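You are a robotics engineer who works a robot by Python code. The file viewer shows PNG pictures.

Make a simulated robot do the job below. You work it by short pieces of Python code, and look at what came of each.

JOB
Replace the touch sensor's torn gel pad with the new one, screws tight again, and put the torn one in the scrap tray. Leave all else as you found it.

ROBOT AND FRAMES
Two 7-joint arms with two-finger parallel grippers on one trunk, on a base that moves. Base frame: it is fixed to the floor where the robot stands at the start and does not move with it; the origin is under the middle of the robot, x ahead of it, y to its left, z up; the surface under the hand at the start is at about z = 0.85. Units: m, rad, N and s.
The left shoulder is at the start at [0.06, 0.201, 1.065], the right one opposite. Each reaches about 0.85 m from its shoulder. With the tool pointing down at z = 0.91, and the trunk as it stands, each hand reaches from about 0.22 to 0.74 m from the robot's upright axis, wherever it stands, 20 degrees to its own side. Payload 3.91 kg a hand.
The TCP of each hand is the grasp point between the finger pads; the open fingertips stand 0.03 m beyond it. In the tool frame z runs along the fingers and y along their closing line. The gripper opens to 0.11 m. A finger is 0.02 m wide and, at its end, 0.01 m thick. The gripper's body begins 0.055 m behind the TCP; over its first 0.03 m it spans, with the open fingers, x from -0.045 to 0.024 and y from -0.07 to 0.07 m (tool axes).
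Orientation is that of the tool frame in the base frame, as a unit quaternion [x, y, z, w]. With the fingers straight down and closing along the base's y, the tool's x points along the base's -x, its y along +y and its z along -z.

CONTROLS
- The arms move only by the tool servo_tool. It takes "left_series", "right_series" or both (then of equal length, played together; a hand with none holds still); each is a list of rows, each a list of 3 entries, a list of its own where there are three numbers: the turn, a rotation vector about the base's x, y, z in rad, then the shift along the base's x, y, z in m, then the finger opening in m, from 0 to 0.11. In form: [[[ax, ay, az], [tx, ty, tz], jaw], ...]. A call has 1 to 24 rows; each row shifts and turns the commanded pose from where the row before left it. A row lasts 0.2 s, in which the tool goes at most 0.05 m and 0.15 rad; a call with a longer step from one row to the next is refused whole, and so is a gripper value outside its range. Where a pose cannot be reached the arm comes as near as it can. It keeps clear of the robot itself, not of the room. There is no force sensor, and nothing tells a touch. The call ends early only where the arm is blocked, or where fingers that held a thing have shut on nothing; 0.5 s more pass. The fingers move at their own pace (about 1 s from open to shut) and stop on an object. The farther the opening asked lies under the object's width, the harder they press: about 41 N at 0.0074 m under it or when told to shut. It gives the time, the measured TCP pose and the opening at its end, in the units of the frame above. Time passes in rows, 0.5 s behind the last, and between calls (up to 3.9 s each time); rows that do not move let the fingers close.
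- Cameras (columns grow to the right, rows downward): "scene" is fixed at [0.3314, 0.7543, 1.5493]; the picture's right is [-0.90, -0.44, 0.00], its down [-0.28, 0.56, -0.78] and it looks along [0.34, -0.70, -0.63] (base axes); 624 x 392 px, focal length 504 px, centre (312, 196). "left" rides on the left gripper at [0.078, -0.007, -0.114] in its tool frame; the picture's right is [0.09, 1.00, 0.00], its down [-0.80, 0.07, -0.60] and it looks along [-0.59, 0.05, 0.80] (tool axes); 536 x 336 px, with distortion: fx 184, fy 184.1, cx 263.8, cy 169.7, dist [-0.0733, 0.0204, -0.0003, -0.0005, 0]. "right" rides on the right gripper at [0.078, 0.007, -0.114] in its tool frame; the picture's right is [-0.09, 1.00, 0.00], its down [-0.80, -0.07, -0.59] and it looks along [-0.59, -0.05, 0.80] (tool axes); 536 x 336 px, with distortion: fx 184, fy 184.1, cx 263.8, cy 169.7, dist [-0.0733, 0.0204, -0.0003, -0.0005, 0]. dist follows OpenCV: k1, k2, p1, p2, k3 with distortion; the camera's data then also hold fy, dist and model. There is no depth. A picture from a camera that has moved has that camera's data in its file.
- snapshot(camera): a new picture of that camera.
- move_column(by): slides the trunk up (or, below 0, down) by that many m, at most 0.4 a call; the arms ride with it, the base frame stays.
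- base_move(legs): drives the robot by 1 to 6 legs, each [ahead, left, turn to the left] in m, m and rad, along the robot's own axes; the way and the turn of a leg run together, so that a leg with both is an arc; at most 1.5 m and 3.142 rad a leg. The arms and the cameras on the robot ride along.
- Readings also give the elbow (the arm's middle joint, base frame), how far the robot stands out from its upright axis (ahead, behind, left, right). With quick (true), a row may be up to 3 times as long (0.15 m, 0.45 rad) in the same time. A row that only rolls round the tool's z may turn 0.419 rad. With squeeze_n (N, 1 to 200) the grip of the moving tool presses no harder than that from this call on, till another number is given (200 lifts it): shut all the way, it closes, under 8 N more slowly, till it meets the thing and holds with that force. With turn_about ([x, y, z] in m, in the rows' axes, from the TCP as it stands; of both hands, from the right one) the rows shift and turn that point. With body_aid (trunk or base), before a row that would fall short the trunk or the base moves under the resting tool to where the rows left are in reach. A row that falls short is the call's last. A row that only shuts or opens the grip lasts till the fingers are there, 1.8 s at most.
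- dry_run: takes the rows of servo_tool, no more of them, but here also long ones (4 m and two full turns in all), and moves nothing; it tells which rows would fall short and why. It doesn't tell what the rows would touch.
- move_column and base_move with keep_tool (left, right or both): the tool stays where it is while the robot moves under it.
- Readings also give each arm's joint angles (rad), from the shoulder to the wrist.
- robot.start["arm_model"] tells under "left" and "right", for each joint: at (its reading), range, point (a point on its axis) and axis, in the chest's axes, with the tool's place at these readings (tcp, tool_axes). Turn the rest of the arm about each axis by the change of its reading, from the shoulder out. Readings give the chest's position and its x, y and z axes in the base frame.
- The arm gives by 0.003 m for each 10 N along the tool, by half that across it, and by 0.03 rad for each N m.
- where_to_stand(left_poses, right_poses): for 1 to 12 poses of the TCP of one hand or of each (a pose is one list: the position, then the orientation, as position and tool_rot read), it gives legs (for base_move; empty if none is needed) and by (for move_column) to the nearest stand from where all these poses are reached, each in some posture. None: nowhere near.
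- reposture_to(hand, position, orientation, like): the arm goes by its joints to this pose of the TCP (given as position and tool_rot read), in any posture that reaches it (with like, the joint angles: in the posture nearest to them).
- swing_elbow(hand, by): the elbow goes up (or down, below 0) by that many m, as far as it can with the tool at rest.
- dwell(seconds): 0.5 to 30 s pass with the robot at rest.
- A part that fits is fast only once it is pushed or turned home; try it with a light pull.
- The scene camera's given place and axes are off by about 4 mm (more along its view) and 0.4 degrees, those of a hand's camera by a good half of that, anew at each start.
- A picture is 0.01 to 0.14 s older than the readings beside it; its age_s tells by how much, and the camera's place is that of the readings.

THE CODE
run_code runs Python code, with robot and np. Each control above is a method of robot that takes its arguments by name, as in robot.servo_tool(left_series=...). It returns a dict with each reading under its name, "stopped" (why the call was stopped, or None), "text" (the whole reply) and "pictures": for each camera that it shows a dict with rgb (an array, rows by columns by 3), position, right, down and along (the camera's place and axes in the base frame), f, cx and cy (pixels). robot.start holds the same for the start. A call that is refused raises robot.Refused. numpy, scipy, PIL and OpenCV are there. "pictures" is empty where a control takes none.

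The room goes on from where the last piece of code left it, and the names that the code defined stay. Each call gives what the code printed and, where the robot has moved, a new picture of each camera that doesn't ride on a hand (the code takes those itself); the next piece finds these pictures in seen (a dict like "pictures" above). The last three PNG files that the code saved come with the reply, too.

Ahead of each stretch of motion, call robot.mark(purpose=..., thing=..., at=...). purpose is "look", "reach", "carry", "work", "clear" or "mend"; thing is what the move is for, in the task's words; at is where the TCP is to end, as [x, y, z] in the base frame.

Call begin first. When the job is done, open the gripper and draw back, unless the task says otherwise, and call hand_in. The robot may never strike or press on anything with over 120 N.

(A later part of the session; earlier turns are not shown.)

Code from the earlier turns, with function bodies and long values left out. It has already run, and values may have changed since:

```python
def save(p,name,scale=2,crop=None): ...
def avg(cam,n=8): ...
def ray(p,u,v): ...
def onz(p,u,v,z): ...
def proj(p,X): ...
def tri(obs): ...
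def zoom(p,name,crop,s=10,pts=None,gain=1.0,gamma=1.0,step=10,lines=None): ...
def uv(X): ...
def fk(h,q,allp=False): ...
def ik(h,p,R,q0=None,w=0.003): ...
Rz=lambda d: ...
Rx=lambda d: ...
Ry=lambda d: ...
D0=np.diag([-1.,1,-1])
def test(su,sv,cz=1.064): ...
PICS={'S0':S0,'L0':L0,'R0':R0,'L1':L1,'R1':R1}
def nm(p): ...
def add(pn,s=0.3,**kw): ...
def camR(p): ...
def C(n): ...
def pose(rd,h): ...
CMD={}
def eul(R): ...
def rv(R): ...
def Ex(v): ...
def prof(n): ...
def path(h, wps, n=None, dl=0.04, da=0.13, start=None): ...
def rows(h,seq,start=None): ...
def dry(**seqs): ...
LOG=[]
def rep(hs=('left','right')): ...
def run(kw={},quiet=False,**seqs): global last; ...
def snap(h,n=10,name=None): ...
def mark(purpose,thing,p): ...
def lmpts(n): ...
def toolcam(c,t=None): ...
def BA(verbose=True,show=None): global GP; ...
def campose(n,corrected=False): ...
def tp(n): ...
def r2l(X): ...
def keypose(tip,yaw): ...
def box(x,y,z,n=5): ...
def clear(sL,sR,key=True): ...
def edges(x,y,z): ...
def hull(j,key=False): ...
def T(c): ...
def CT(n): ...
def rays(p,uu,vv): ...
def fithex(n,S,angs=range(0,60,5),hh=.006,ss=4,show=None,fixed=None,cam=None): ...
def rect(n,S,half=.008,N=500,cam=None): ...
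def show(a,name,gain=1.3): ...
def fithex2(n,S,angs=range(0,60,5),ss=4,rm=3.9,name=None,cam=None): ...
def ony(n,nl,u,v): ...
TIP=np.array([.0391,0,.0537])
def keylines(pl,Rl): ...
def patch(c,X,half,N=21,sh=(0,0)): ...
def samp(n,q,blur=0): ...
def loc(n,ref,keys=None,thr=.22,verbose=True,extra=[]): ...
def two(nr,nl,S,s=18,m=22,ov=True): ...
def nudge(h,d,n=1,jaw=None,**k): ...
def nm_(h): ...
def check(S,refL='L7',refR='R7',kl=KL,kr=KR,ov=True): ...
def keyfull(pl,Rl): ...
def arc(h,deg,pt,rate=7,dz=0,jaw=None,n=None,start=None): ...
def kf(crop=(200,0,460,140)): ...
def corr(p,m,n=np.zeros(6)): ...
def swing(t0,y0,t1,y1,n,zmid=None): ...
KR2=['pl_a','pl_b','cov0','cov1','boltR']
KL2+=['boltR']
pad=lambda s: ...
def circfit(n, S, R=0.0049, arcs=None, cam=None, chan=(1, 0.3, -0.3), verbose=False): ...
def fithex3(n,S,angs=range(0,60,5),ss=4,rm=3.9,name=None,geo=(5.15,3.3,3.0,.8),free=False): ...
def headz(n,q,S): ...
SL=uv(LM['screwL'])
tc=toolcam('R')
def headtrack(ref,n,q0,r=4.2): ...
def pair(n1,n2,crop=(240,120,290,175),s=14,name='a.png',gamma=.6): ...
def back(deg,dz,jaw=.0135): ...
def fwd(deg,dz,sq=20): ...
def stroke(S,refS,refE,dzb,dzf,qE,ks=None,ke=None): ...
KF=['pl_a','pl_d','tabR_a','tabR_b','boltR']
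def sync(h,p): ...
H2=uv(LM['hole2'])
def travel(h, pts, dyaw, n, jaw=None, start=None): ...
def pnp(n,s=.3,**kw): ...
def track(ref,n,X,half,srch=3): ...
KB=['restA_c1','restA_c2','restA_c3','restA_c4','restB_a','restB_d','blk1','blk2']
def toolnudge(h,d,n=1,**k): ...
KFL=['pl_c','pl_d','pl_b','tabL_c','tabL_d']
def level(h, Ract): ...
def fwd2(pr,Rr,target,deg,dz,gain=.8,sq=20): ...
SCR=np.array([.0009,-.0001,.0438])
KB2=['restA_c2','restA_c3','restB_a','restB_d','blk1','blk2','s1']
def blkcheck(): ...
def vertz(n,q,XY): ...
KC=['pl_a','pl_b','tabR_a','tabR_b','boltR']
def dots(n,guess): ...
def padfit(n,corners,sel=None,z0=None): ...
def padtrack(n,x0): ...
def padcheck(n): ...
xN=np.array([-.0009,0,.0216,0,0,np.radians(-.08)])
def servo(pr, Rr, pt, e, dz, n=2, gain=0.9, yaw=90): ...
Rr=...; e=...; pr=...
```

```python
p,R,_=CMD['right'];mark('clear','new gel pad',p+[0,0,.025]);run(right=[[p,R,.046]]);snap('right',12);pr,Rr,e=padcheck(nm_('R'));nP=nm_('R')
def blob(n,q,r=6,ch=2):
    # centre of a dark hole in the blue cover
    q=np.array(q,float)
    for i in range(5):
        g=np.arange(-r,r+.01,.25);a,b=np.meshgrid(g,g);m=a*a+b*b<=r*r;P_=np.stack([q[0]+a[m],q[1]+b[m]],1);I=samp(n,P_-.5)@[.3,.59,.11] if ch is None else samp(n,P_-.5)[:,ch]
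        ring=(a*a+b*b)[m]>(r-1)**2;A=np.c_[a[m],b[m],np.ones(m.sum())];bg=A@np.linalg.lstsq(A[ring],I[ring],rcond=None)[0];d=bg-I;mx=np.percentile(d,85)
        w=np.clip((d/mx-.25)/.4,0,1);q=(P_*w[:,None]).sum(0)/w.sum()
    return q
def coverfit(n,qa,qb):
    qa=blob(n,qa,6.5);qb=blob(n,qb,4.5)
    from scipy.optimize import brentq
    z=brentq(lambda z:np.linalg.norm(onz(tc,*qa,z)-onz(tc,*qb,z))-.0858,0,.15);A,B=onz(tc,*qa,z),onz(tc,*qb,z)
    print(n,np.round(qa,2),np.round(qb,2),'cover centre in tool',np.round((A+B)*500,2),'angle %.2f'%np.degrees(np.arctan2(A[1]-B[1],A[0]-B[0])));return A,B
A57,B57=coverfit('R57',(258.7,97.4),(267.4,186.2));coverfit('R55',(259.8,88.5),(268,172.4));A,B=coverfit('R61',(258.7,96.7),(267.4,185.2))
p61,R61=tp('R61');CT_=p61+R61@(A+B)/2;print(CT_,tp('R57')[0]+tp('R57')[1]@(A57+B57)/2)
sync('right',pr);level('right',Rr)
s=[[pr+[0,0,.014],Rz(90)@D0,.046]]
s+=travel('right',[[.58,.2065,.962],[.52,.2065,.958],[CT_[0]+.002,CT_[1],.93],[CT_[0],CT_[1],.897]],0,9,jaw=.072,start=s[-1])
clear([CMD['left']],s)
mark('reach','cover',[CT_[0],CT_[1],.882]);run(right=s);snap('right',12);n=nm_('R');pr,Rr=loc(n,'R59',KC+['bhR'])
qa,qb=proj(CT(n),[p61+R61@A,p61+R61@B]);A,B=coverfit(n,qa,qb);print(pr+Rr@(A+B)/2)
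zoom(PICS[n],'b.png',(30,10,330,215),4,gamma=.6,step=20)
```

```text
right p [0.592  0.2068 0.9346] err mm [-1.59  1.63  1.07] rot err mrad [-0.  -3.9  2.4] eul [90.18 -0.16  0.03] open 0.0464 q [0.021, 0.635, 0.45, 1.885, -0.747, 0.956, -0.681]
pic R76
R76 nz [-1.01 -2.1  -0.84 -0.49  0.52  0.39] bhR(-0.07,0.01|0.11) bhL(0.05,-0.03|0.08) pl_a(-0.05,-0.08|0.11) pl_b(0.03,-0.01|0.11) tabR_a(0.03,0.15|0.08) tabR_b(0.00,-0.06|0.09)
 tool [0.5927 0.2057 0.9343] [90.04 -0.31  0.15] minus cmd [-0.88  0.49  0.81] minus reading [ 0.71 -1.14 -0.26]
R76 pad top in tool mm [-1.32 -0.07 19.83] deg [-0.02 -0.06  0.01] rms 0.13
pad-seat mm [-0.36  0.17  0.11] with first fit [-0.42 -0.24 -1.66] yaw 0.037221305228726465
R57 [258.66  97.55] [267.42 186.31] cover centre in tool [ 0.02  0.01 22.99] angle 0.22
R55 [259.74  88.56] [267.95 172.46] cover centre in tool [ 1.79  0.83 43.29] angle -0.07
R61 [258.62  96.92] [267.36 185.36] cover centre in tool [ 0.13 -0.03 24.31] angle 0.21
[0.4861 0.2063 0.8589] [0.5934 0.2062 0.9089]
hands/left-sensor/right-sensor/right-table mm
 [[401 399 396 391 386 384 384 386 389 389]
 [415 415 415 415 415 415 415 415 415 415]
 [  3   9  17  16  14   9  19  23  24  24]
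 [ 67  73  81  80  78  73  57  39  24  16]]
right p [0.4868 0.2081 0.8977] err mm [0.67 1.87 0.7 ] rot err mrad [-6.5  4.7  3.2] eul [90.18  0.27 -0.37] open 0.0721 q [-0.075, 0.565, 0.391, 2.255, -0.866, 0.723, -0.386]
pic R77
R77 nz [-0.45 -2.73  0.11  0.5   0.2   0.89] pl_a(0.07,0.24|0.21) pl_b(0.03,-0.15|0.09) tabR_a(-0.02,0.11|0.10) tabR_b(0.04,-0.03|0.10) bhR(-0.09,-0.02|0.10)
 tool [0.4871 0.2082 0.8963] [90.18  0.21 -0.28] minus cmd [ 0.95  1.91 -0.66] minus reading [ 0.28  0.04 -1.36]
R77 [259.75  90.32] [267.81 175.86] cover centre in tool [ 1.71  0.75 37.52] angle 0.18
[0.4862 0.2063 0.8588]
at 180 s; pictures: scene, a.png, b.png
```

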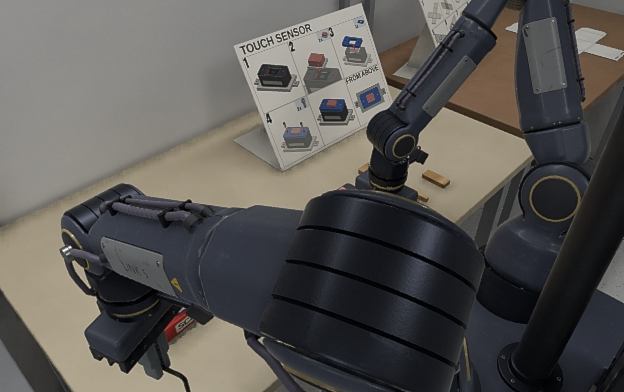

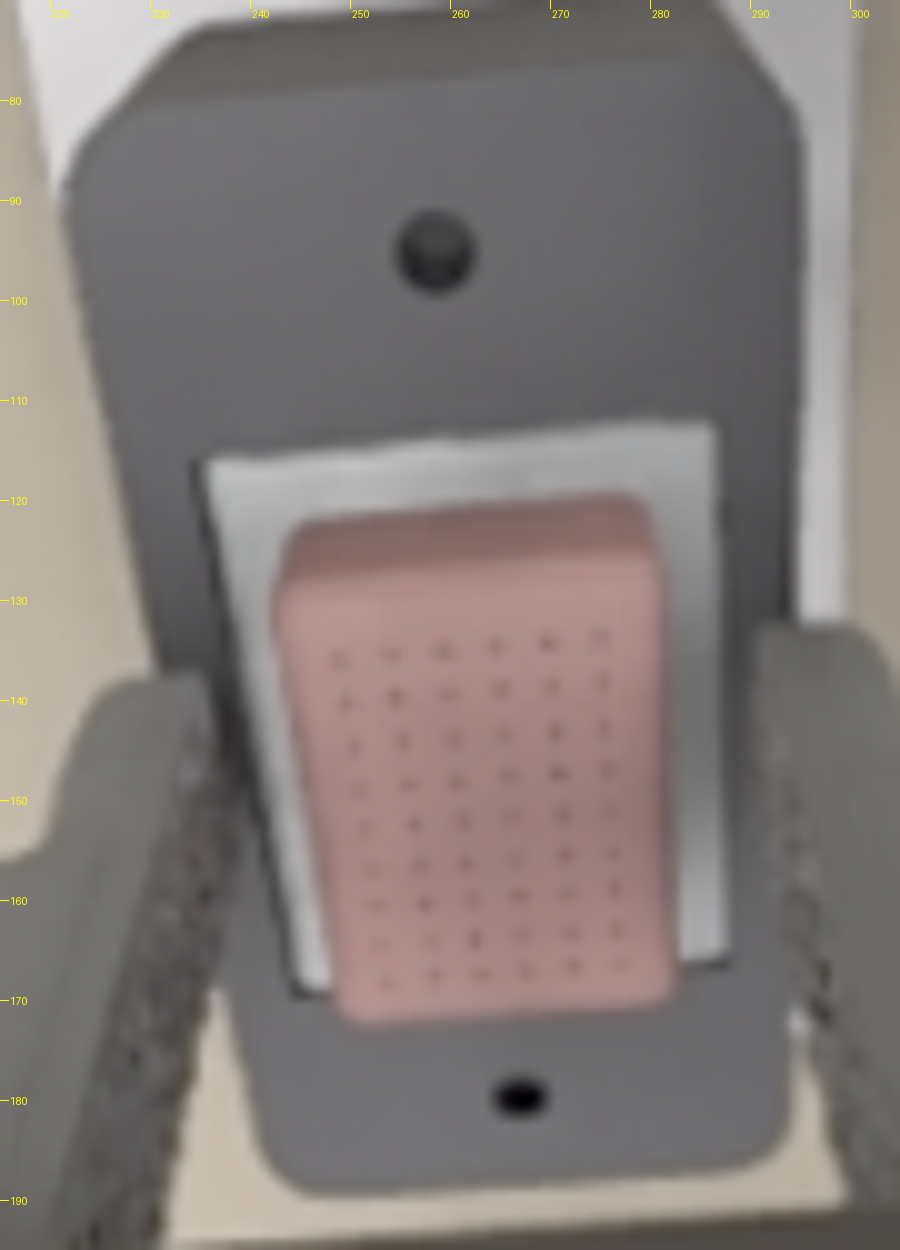

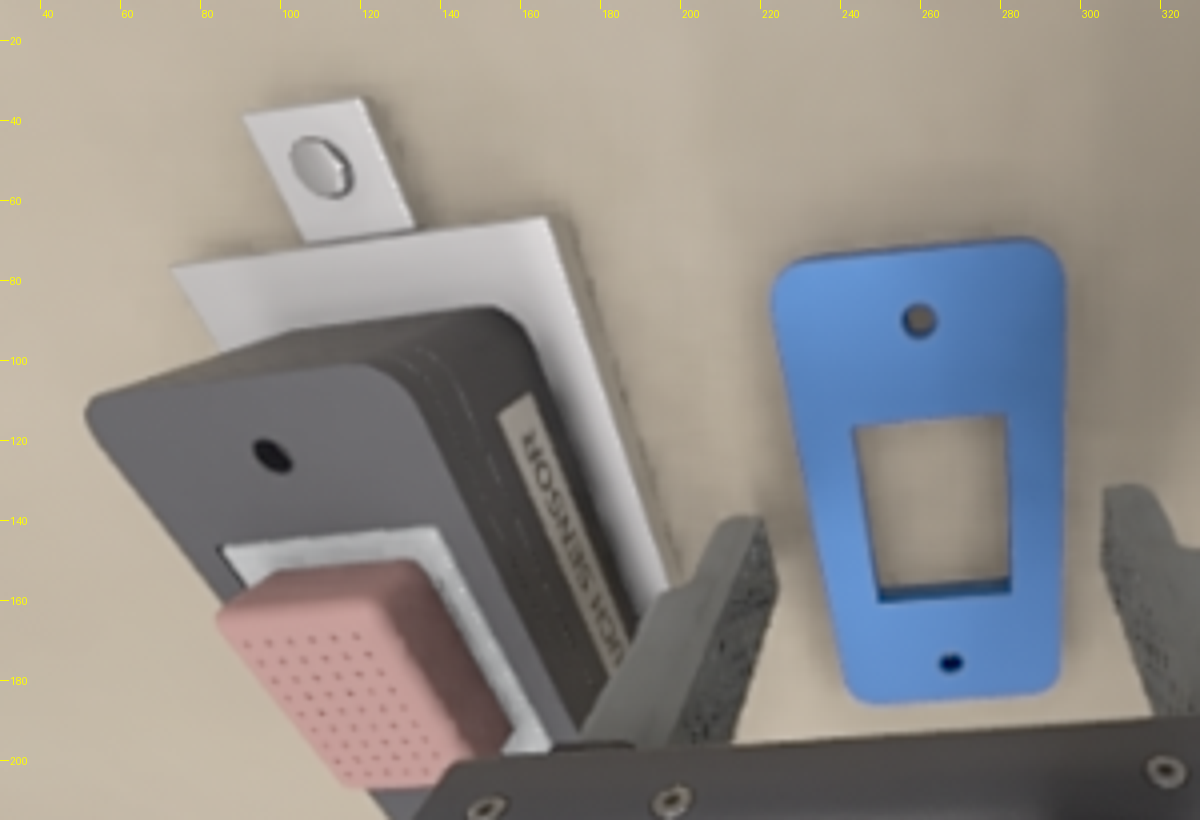

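```python
sync('right',pr);p,R,_=CMD['right'];t=p+R@[.0008,.0005,.0137]
run(right=path('right',[(t,None,.068)],n=3));snap('right');n=nm_('R');pr,Rr=loc(n,'R77',KC+['bhR'],verbose=False)
p77,R77=tp('R77');CA,CB=p77+R77@A,p77+R77@B
qa,qb=proj(CT(n),[CA,CB]);A,B=coverfit(n,qa,qb);c=(A+B)/2
if .0222<c[2]<.0248 and abs(c[1])<.0015:
    p,R,_=CMD['right'];run(right=[[p,R,.045]],kw=dict(squeeze_n=15));snap('right');n=nm_('R');pr,Rr=loc(n,'R77',KC+['bhR'],verbose=False);A,B=coverfit(n,qa,qb)
    sync('right',pr);p,R,_=CMD['right']
    s=[[p+[0,0,.012],R,.045]]
    tC=np.array([.5931,.2069+(A+B)[0]/2-.0006,.9089+(A+B)[2]/2])
    s+=travel('right',[[.489,.207,.93],[.515,.207,.959],[.582,.207,.963],tC+[0,0,.020]],0,9,start=s[-1]);print(np.array([q[0] for q in s]))
    mark('carry','cover',tC);run(right=s);snap('right',16);n=nm_('R');pr,Rr=loc(n,'R62',KC);A,B=coverfit(n,qa,qb)
    zoom(PICS[n],'a.png',(205,50,325,195),8,gamma=.6)
```

```text
right p [0.4868 0.2081 0.8834] err mm [0.22 0.76 0.76] rot err mrad [-3.2  2.4 -4. ] eul [89.77  0.14 -0.19] open 0.0696 q [-0.084, 0.602, 0.354, 2.264, -0.92, 0.679, -0.344]
pic R78
 tool [0.4871 0.2068 0.8828] [89.85  0.23 -0.12] minus cmd [ 0.52 -0.6   0.16] minus reading [ 0.3  -1.36 -0.6 ]
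R78 [259.27  96.67] [268.37 185.35] cover centre in tool [ 0.36  0.74 23.95] angle -0.13
right p [0.4868 0.2079 0.8837] err mm [0.19 0.54 1.06] rot err mrad [ 1.2  1.6 -2.4] eul [89.86  0.09  0.07] open 0.0576 q [-0.08, 0.6, 0.356, 2.265, -0.916, 0.675, -0.349]
pic R79
 tool [0.4869 0.2066 0.8831] [89.92  0.16  0.1 ] minus cmd [ 0.27 -0.75  0.45] minus reading [ 0.08 -1.29 -0.61]
R79 [258.34  96.5 ] [267.53 185.25] cover centre in tool [ 0.53 -0.01 24.  ] angle -0.02
[[0.4869 0.2066 0.8951]
 [0.487  0.2067 0.9027]
 [0.4878 0.2069 0.9182]
 [0.4911 0.207  0.9369]
 [0.506  0.207  0.9549]
 [0.5267 0.207  0.9604]
 [0.5567 0.207  0.9623]
 [0.5812 0.207  0.963 ]
 [0.5904 0.2069 0.9575]
 [0.5931 0.2068 0.9529]]
right p [0.5924 0.2076 0.953 ] err mm [-0.67  0.81  0.1 ] rot err mrad [-2.1  4.  -2.4] eul [89.86  0.23 -0.12] open 0.0576 q [0.019, 0.606, 0.475, 1.862, -0.707, 1.014, -0.702]
pic R80
R80 nz [-1.65 -1.07 -0.36 -0.35  0.4   0.77] pl_a(-0.03,0.02|0.08) pl_b(-0.08,-0.09|0.12) tabR_a(0.04,0.08|0.04) tabR_b(0.00,-0.10|0.04) boltR(0.05,0.09|0.22)
 tool [0.5924 0.2068 0.9532] [89.94  0.25  0.02] minus cmd [-0.75  0.02  0.28] minus reading [-0.08 -0.79  0.18]
R80 [258.42  96.42] [267.54 185.24] cover centre in tool [ 0.59  0.03 23.94] angle 0.01
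at 186 s; pictures: scene, a.png
```

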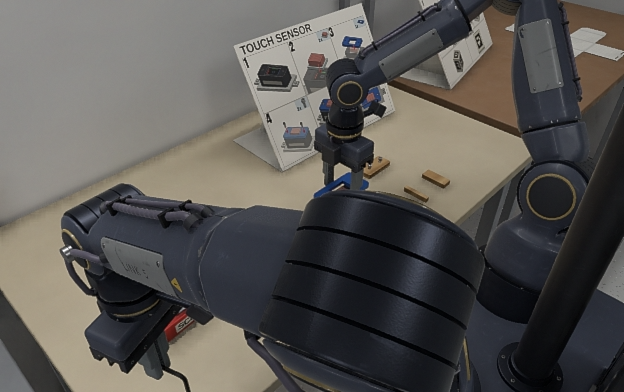

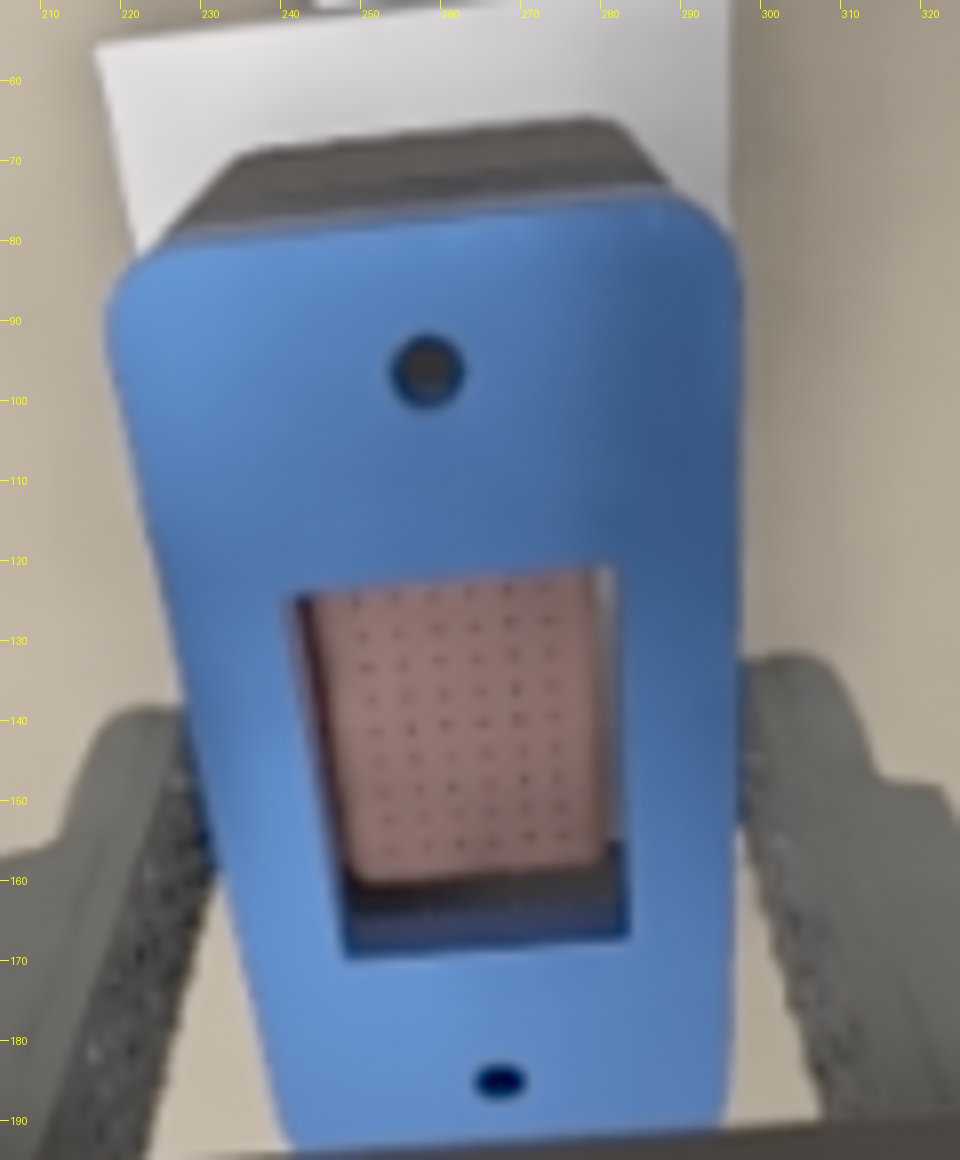

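```python
CG=np.array([.5931,.2067,.9089]);QA,QB=(258.42,96.42),(267.54,185.24)
def covcheck(ref='R62'):
    snap('right',12);n=nm_('R');pr,Rr=loc(n,ref,KC,verbose=False);A,B=coverfit(n,QA,QB);e=(pr+Rr@(A+B)/2-CG)*1e3;d=Rr@(B-A)
    print('cover-seat mm',np.round(e,2),'yaw %.2f'%np.degrees(np.arctan2(-d[0],d[1])));zoom(PICS[n],'a.png',(205,50,325,195),7,gamma=.6);return pr,Rr,e
nudge('right',[.5,.35,-5],n=2);pr,Rr,e=covcheck()
if np.abs(e[:2]).max()<.65:
    nudge('right',[-.4*e[0],-.4*e[1],-6],n=2);pr,Rr,e=covcheck('R71')
```

```text
right p [0.5923 0.2086 0.9478] err mm [-1.29  1.47 -0.1 ] rot err mrad [-0.4  2.8 -2.4] eul [89.86  0.16 -0.03] open 0.0576 q [0.019, 0.616, 0.468, 1.866, -0.717, 1.0, -0.696]
pic R81
 tool [0.5931 0.2068 0.9479] [89.9   0.22 -0.05] minus cmd [-0.53 -0.41  0.  ] minus reading [ 0.75 -1.88  0.1 ]
R81 [258.41  96.42] [267.53 185.24] cover centre in tool [ 0.6   0.02 23.93] angle 0.01
cover-seat mm [-0.15 -0.55 15.07] yaw -0.12
right p [0.5933 0.2076 0.9407] err mm [-0.37  0.2  -1.2 ] rot err mrad [-0.4  2.8 -2.4] eul [89.86  0.16 -0.03] open 0.0576 q [0.019, 0.628, 0.459, 1.873, -0.73, 0.984, -0.688]
pic R82
 tool [0.5926 0.2067 0.941 ] [89.88  0.24  0.  ] minus cmd [-1.02 -0.66 -0.85] minus reading [-0.65 -0.86  0.35]
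R82 [258.4   96.45] [267.53 185.24] cover centre in tool [ 0.56  0.02 23.97] angle 0.01
cover-seat mm [-0.58 -0.53  8.17] yaw -0.12
at 187 s; pictures: scene, a.png
```

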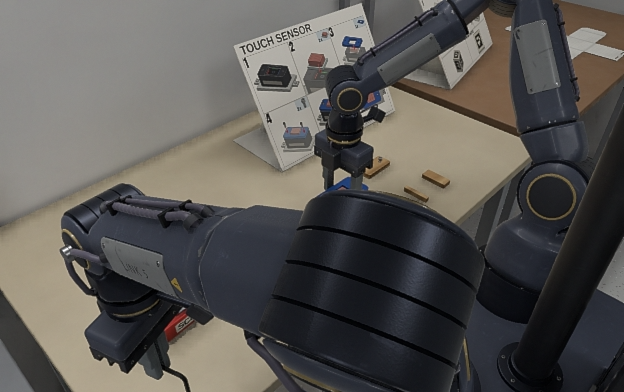

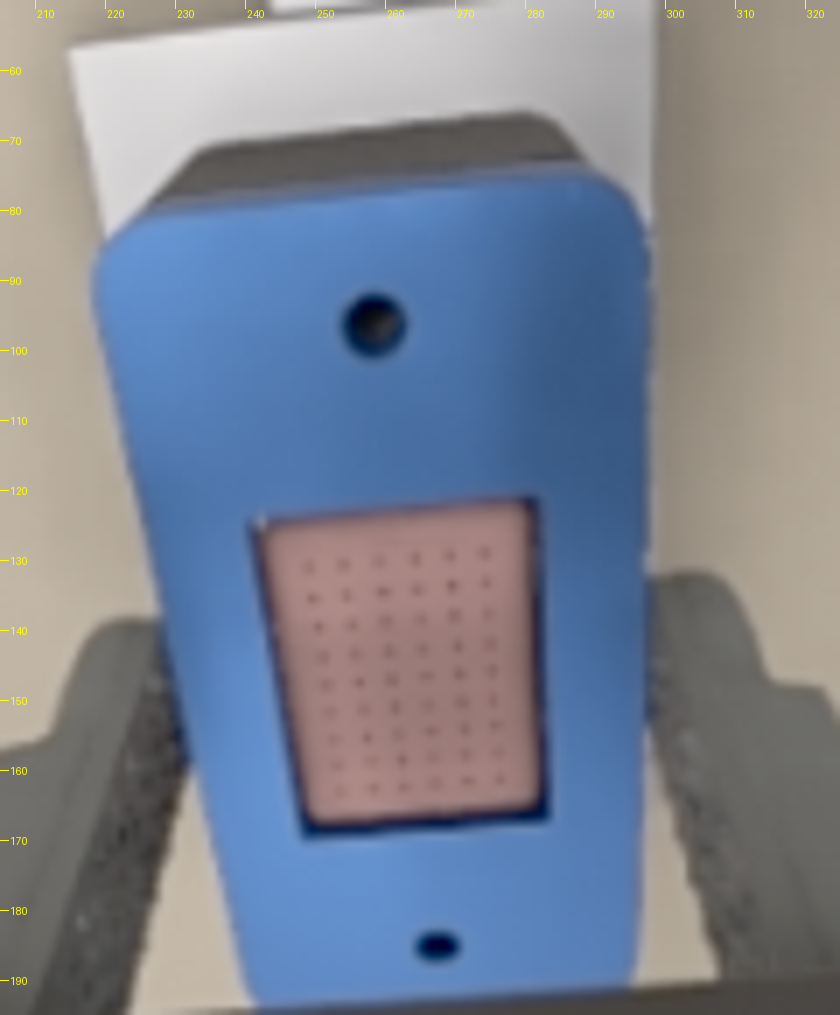

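```python
nudge('right',[.55,.5,-6.8],n=2);pr,Rr,e=covcheck('R75');pair('R57',nm_('R'),(246,84,272,110),26,'b.png',gamma=.4)
```

```text
right p [0.5937 0.2083 0.9357] err mm [-0.51  0.36  0.6 ] rot err mrad [-0.4  2.8 -2.4] eul [89.86  0.16 -0.03] open 0.0576 q [0.017, 0.642, 0.452, 1.873, -0.74, 0.969, -0.681]
pic R83
 tool [0.5938 0.2072 0.9352] [89.86  0.22  0.06] minus cmd [-0.46 -0.65  0.07] minus reading [ 0.05 -1.01 -0.53]
R83 [258.42  96.47] [267.54 185.25] cover centre in tool [ 0.55  0.02 23.98] angle 0.01
cover-seat mm [0.53 0.02 2.29] yaw -0.14
at 188 s; pictures: scene, a.png, b.png
```

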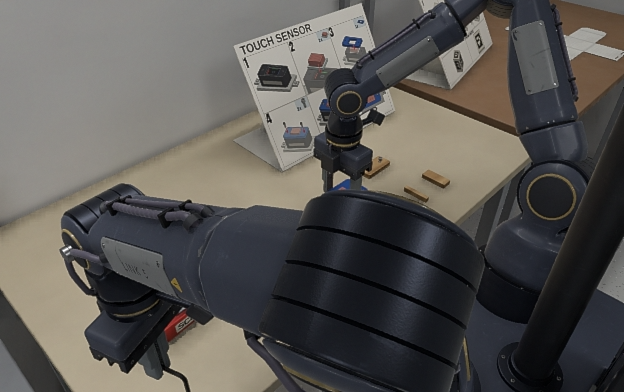

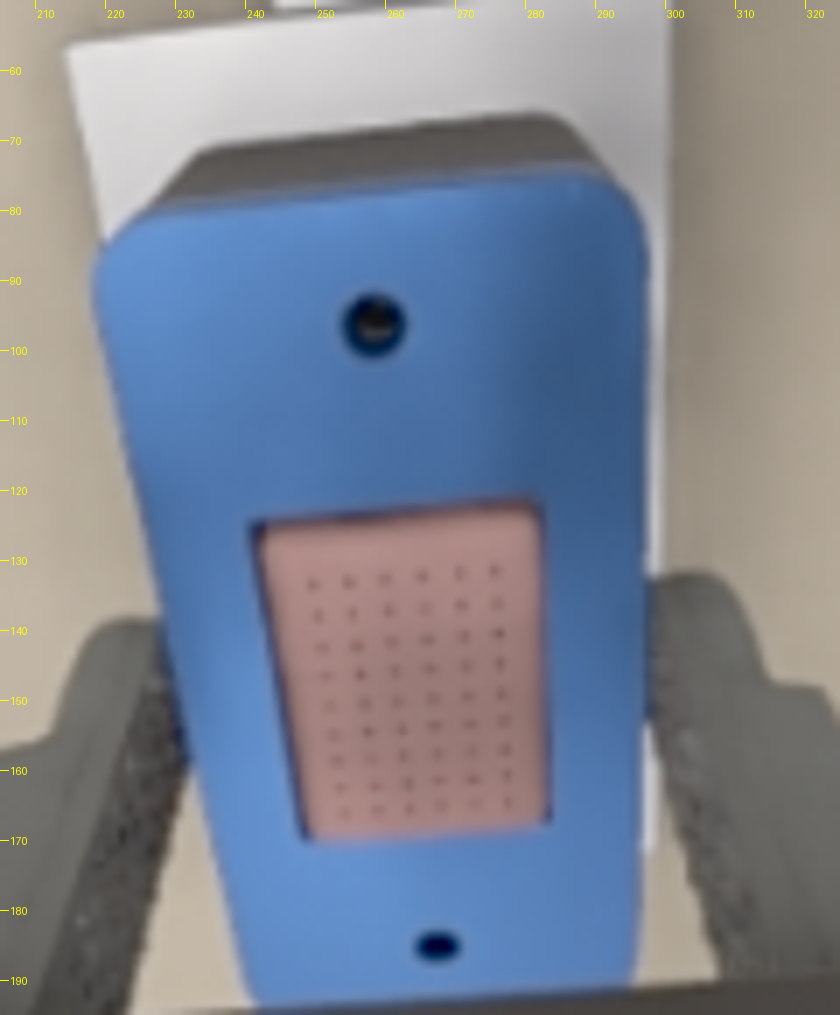

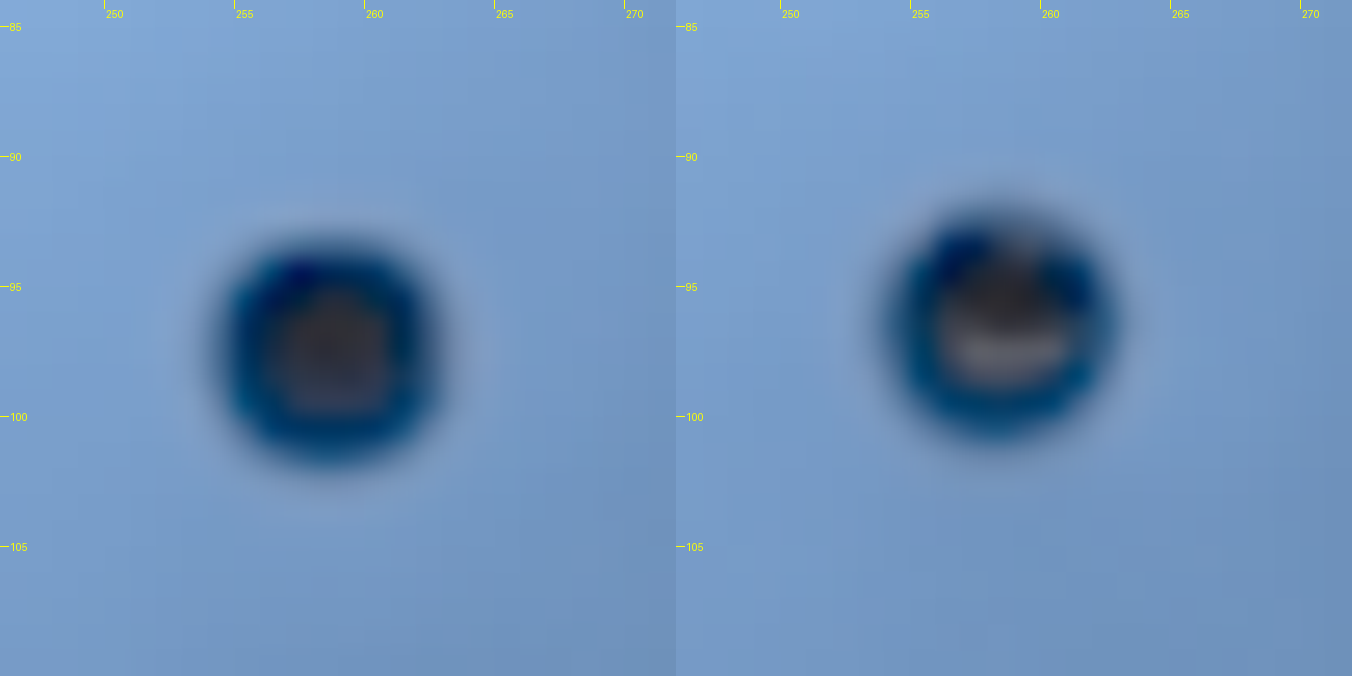

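```python
CG=np.array([.5932,.20645,.9089])
nudge('right',[-.2,-.15,-2.6],n=1);pr,Rr,e=covcheck('R75');pair('R57',nm_('R'),(246,84,272,110),20,'b.png',gamma=.4)
```

```text
right p [0.5929 0.2075 0.9327] err mm [-1.1  -0.27  0.2 ] rot err mrad [-0.4  2.8 -2.4] eul [89.86  0.16 -0.03] open 0.0576 q [0.016, 0.646, 0.449, 1.876, -0.744, 0.963, -0.677]
pic R84
 tool [0.5931 0.2073 0.9329] [89.9   0.24 -0.06] minus cmd [-0.86 -0.49  0.44] minus reading [ 0.24 -0.21  0.23]
R84 [258.42  96.46] [267.53 185.24] cover centre in tool [ 0.55  0.02 23.98] angle 0.01
cover-seat mm [-0.18  0.23  0.05] yaw -0.11
at 189 s; pictures: scene, a.png, b.png
```

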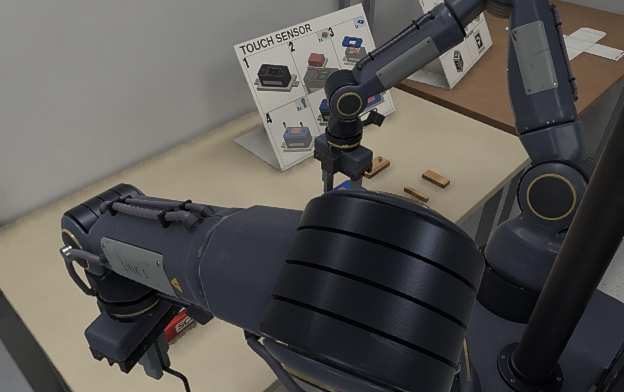

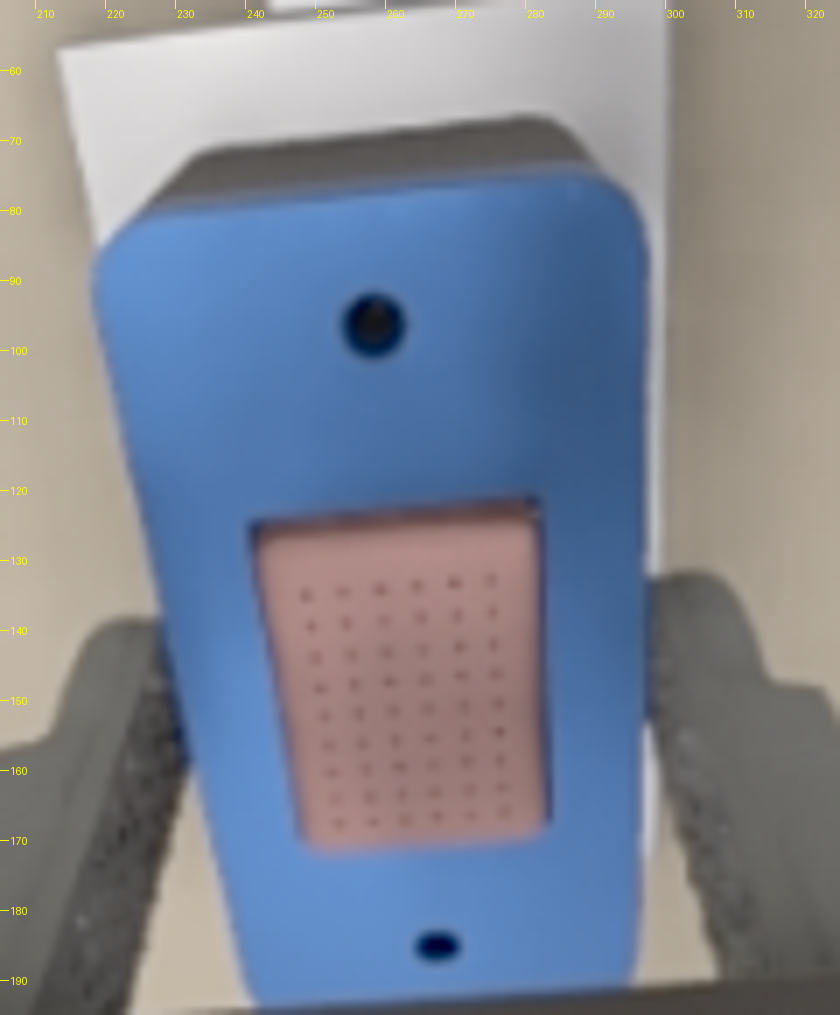

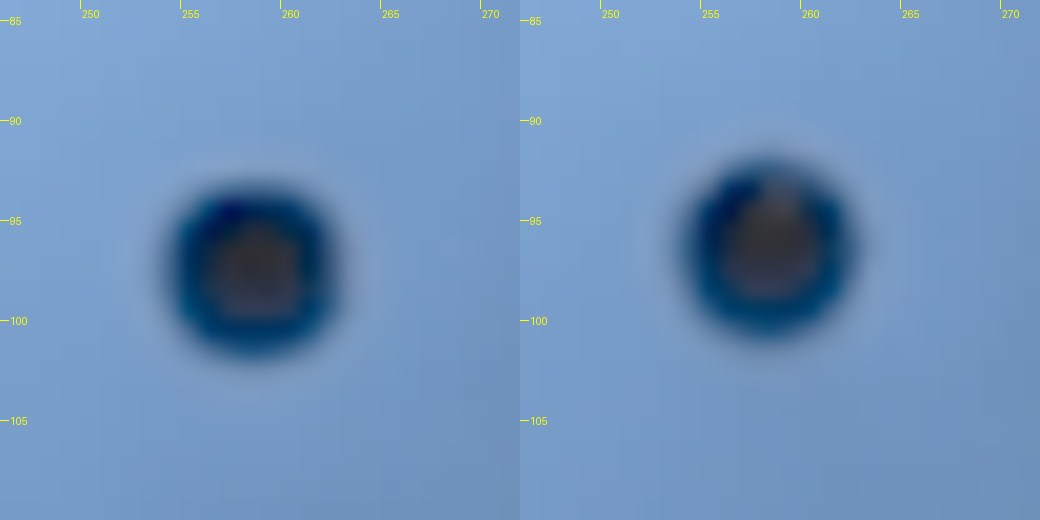

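```python
p,R,_=CMD['right'];mark('clear','cover',p+[0,0,.025]);run(right=[[p,R,.068]]);pr,Rr,e=covcheck('R75');nCov=nm_('R')
sync('right',pr);CMD['right'][1]=Rz(90)@D0
s=[[pr+[0,0,.014],Rz(90)@D0,.068]]
t_=travel('right',[[.598,.19,.962],[.635,.10,.955],[H2[0]-.002,H2[1]+.006,.928],[H2[0]-.0005,H2[1],.909]],0,10,jaw=.016,start=s[-1]);t_[0][2]=.068;t_[1][2]=.06
s+=t_;clear([CMD['left']],s)
mark('reach','screw',[H2[0],H2[1],.8975]);run(right=s);snap('right',16);n=nm_('R');pr,Rr=loc(n,'R50',KB2)
S2=np.array([H2[0],H2[1],.8722]);q=circfit(n,S2,chan=(-.5,0,1),verbose=True);h=Rr.T@(S2-pr);h2=onz(tc,*q,h[2]);print(h,h2)
zoom(PICS[n],'a.png',(235,75,295,165),10,gamma=.7,pts=[q])
```

```text
right p [0.5934 0.2079 0.9309] err mm [-0.62  0.2  -1.6 ] rot err mrad [-2.1  4.  -2.4] eul [89.86  0.23 -0.12] open 0.0675 q [0.014, 0.649, 0.447, 1.876, -0.747, 0.962, -0.675]
pic R85
 tool [0.5928 0.2075 0.9313] [89.93  0.12 -0.06] minus cmd [-1.24 -0.21 -1.19] minus reading [-0.62 -0.4   0.41]
R85 [258.15  96.58] [267.42 186.04] cover centre in tool [ 0.88 -0.1  22.42] angle 0.01
cover-seat mm [-0.39  0.18 -0.01] yaw -0.08
hands/left-sensor/right-sensor/right-table mm
 [[399 402 412 434 467 501 530 558 574 578 579]
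 [415 415 415 415 415 415 415 415 415 415 415]
 [  2   7  16  17  15  30  55  81  90  86  83]
 [ 64  70  80  81  79  76  70  59  45  34  28]]
right p [0.6532 0.0374 0.9081] err mm [ 0.85 -0.5  -0.9 ] rot err mrad [-3.2  2.4  3.2] eul [90.18  0.13 -0.19] open 0.0317 q [0.375, 0.641, 0.377, 1.693, -0.726, 0.956, -1.182]
pic R86
R86 nz [-0.51 -1.34  0.62 -0.53 -0.78  0.89] restA_c2(0.16,-0.17|0.12) restA_c3(-0.24,0.17|0.21) restB_a(0.09,0.01|0.11) restB_d(0.02,-0.13|0.12) blk1(0.05,0.11|0.18) blk2(-0.45,0.08|0.15)
 tool [0.6529 0.0391 0.9076] [90.03  0.09  0.02] minus cmd [ 0.51  1.22 -1.43] minus reading [-0.34  1.72 -0.53]
circ R86 [0.6524 0.0375 0.8722] R 4.68 rms 0.06 [264.0518 140.4032]
[ 0.0012 -0.0001  0.0354] [0.0016 0.0004 0.0354]
at 193 s; pictures: scene, a.png
```

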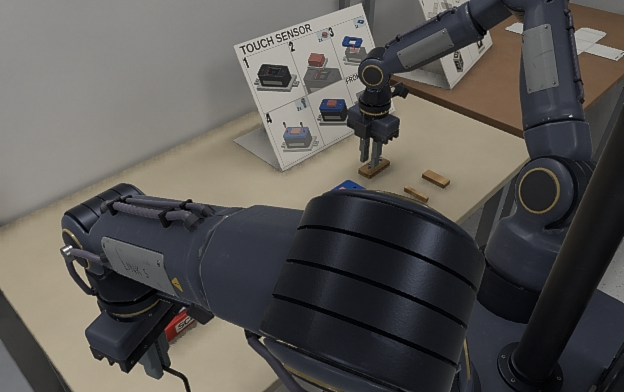

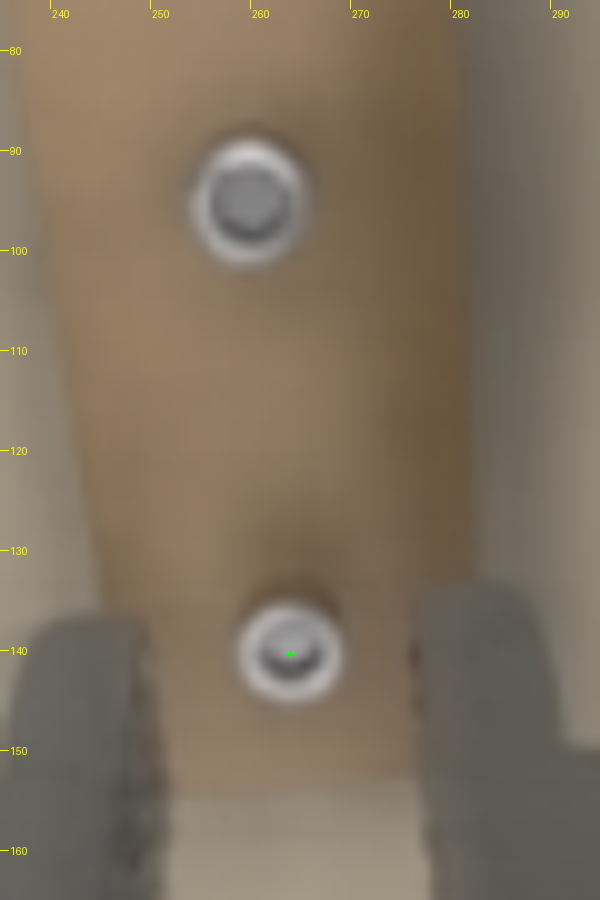

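```python
import inspect
print(KC,KF,KFL,KB,KB2,KL2,KR2)
print(SCR,TIP)
save(PICS['R86'],'a.png',2)
```

```text
['pl_a', 'pl_b', 'tabR_a', 'tabR_b', 'boltR'] ['pl_a', 'pl_d', 'tabR_a', 'tabR_b', 'boltR'] ['pl_c', 'pl_d', 'pl_b', 'tabL_c', 'tabL_d'] ['restA_c1', 'restA_c2', 'restA_c3', 'restA_c4', 'restB_a', 'restB_d', 'blk1', 'blk2'] ['restA_c2', 'restA_c3', 'restB_a', 'restB_d', 'blk1', 'blk2', 's1'] ['tearC', 'sL', 'pl_c', 'pl_d', 'pl_b', 'opad0', 'opad1', 'opad2', 'opad3', 'cov0', 'cov2', 'cov3', 'boltR'] ['pl_a', 'pl_b', 'cov0', 'cov1', 'boltR']
[ 0.0009 -0.0001  0.0438] [0.0391 0.     0.0537]
at 193 s; pictures: a.png
```

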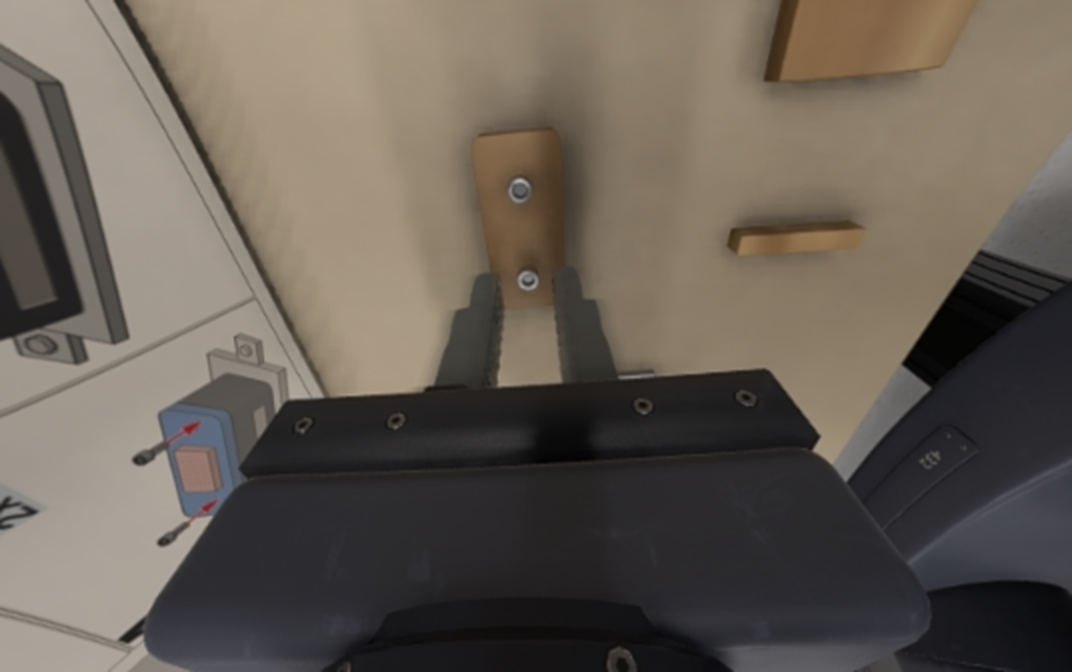

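```python
sync('right',pr)
t=pr+Rr@np.array([.0012,.0003,.0101])
mark('reach','screw',t)
s=path('right',[(t,None,.016)],n=2);s+=[[t,CMD['right'][1],0.]]
run(right=s,kw=dict(squeeze_n=20))
snap('right');n=nm_('R')
pr,Rr=loc(n,'R50',KB2)
pair('R49',n)
```

```text
right p [0.653  0.0374 0.8992] err mm [ 0.44 -0.49  1.73] rot err mrad [4.  2.1 3.2] eul [90.18  0.12  0.23] open 0.0083 q [0.401, 0.661, 0.396, 1.696, -0.749, 0.941, -1.173]
pic R87
R87 nz [-0.3  -0.61 -0.51 -0.77 -0.71 -0.69] restA_c2(0.32,-0.06|0.18) restA_c3(-0.09,0.03|0.16) restB_a(0.10,0.19|0.19) restB_d(-0.10,-0.12|0.11) blk1(0.16,-0.06|0.13) blk2(-0.63,0.12|0.19)
 tool [0.6525 0.0373 0.8992] [90.1   0.02  0.37] minus cmd [-0.07 -0.61  1.77] minus reading [-0.51 -0.12  0.04]
at 195 s; pictures: scene, a.png
```

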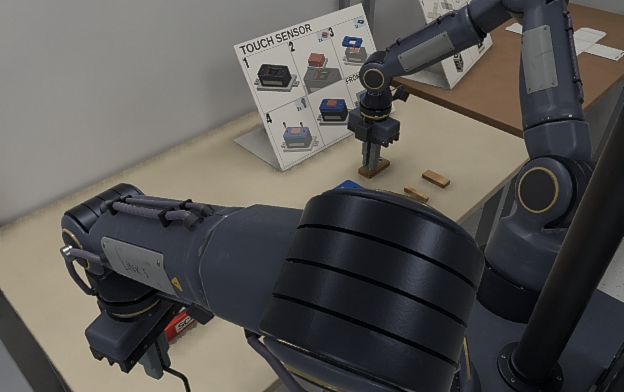

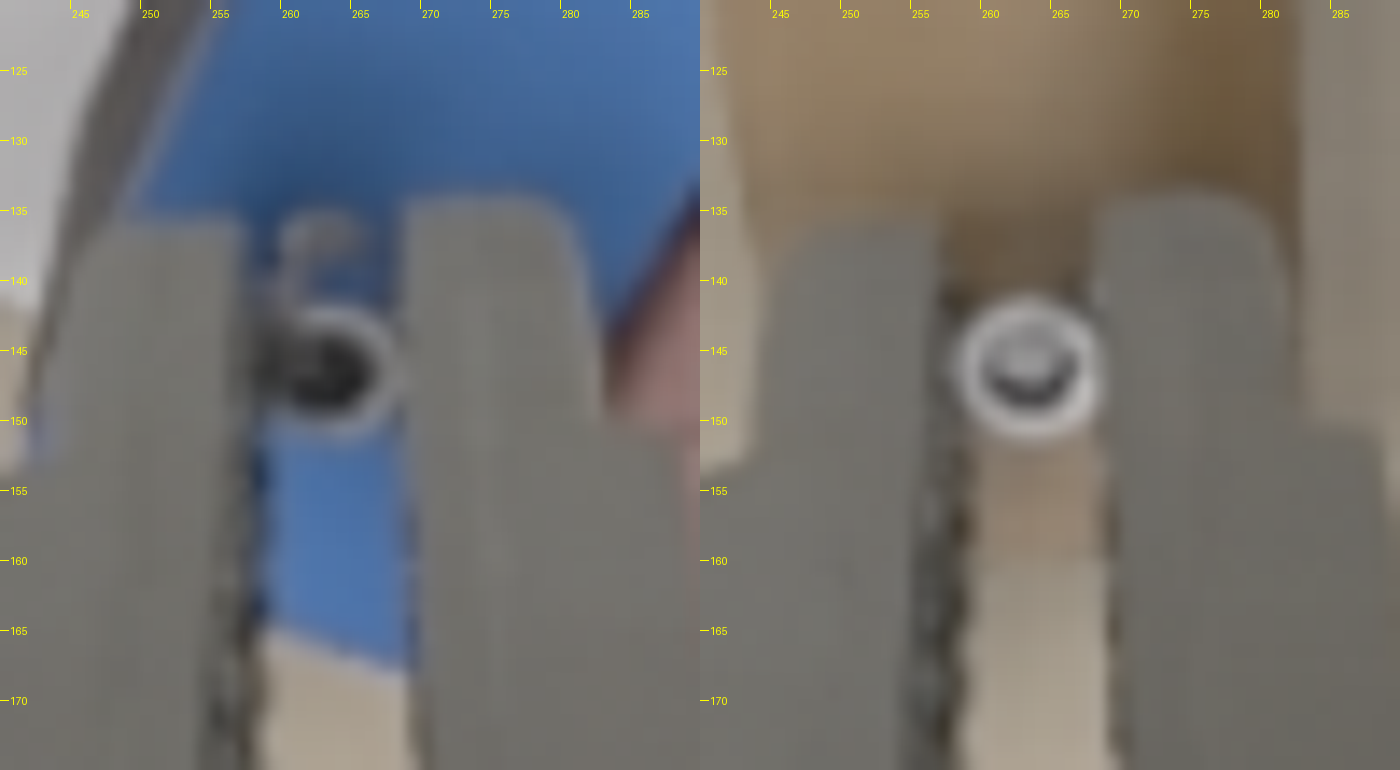

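```python
c=tc['R'] if 'R' in tc else tc
print(tc.keys())
S=pr+Rr@np.array([0,0,.027]);S[2]=.8722
q=circfit('R87',S,chan=(-.5,0,1),verbose=True)
X=onz(CT('R87'),*q,.8722);print(X,np.round(Rr.T@(X-pr)*1e3,2))
for k in ['R32','R33','R34','R48','R49','R50']:
    if k in PICS: print(k,PICS[k]['open'],tp(k)[0],np.round(eul(tp(k)[1]),1))
for i in range(46,52): print(i,LOG[i][1]['right_joint angles'],LOG[i][0]['right'][0])
```

```text
dict_keys(['position', 'right', 'down', 'along', 'f', 'cx', 'cy', 'fy', 'dist', 'model', 'age_s', 'tp', 'tR'])
circ R87 [0.6526 0.0375 0.8722] R 4.66 rms 0.18 [263.5837 146.495 ]
[0.6526 0.0375 0.8722] [-0.   -0.12 27.04]
R32 0.0084 [0.592  0.1629 0.9478] [-159.7    0.2    0.2]
R33 0.0084 [ 0.6529 -0.      0.9168] [90.2  0.   0.2]
R34 0.0084 [ 0.6524 -0.0005  0.9072] [90.3 -0.1  0.1]
R48 0.0086 [0.5938 0.2492 0.9463] [-149.8    0.5   -0.2]
R49 0.0086 [0.5941 0.2492 0.9507] [-149.9    0.5   -0.3]
R50 0.0086 [0.6521 0.0377 0.9177] [90.2 -0.1  0.3]
46 [0.154, 0.808, 0.815, 1.81, -0.948, 1.185, -2.543] [0.5932 0.2501 0.9461]
47 [0.154, 0.799, 0.82, 1.806, -0.939, 1.192, -2.548] [0.5938 0.2492 0.9503]
48 [0.394, 0.621, 0.408, 1.691, -0.721, 0.979, -1.19] [0.6529 0.0371 0.917 ]
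49 [0.393, 0.642, 0.396, 1.698, -0.735, 0.955, -1.18] [0.6527 0.0385 0.9072]
50 [0.393, 0.649, 0.393, 1.702, -0.742, 0.944, -1.176] [0.6532 0.0383 0.9031]
51 [0.394, 0.658, 0.387, 1.7, -0.747, 0.934, -1.175] [0.6532 0.0383 0.8981]
at 195 s; pictures: none, as the robot has not moved
```

```python
SCR=np.array([0,-.0001,.045])
sync('right',pr)
tgt=np.array([SL[0],SL[1],.9565])
mark('carry','screw',tgt)
s=path('right',[(pr+[0,0,.014],None,0.)],n=2)
s+=travel('right',[pr+[-.002,.008,.045],[.625,.14,.974],[.597,.238,.972],tgt],120,17,start=s[-1])
print(np.round([q[0] for q in s],4))
run(right=s,kw=dict(squeeze_n=20))
snap('right');n=nm_('R')
pr,Rr=loc(n,'R49',KFL)
print('tip-hole',np.round((pr+Rr@SCR-SL)*1e3,2))
pair('R49',n,crop=(240,110,290,165))
save(PICS[n],'b.png',2)
```

```text
[[0.6525 0.0373 0.9062]
 [0.6525 0.0373 0.9132]
 [0.6524 0.0375 0.918 ]
 [0.6521 0.039  0.928 ]
 [0.6511 0.0428 0.9394]
 [0.6497 0.0485 0.9479]
 [0.6463 0.0613 0.9559]
 [0.6413 0.0799 0.9631]
 [0.6355 0.1015 0.9691]
 [0.6295 0.1235 0.9729]
 [0.6241 0.1431 0.974 ]
 [0.6185 0.1635 0.9739]
 [0.6123 0.1853 0.9737]
 [0.6063 0.2063 0.9733]
 [0.6011 0.2243 0.9728]
 [0.5973 0.237  0.9721]
 [0.5949 0.2448 0.9674]
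 [0.5935 0.2489 0.9601]
 [0.5931 0.2501 0.9565]]
right p [0.5938 0.2509 0.9557] err mm [ 0.73  0.78 -0.8 ] rot err mrad [ 0.8 -1.8 -5.1] eul [-150.29   -0.1     0.05] open 0.0083 q [0.162, 0.792, 0.84, 1.813, -0.944, 1.196, -2.532]
pic R88
R88 nz [ 0.6   0.27  0.41 -0.18  0.06 -1.71] pl_c(0.17,0.07|0.13) pl_d(0.00,-0.02|0.05) pl_b(-1.88,2.55|0.19) tabL_c(0.04,-0.02|0.10) tabL_d(-0.06,-0.06|0.10)
 tool [0.5933 0.2498 0.9557] [-150.38   -0.13    0.07] minus cmd [ 0.19 -0.3  -0.75] minus reading [-0.53 -1.08  0.05]
tip-hole [ 0.24 -0.16 -2.98]
at 199 s; pictures: scene, a.png, b.png
```

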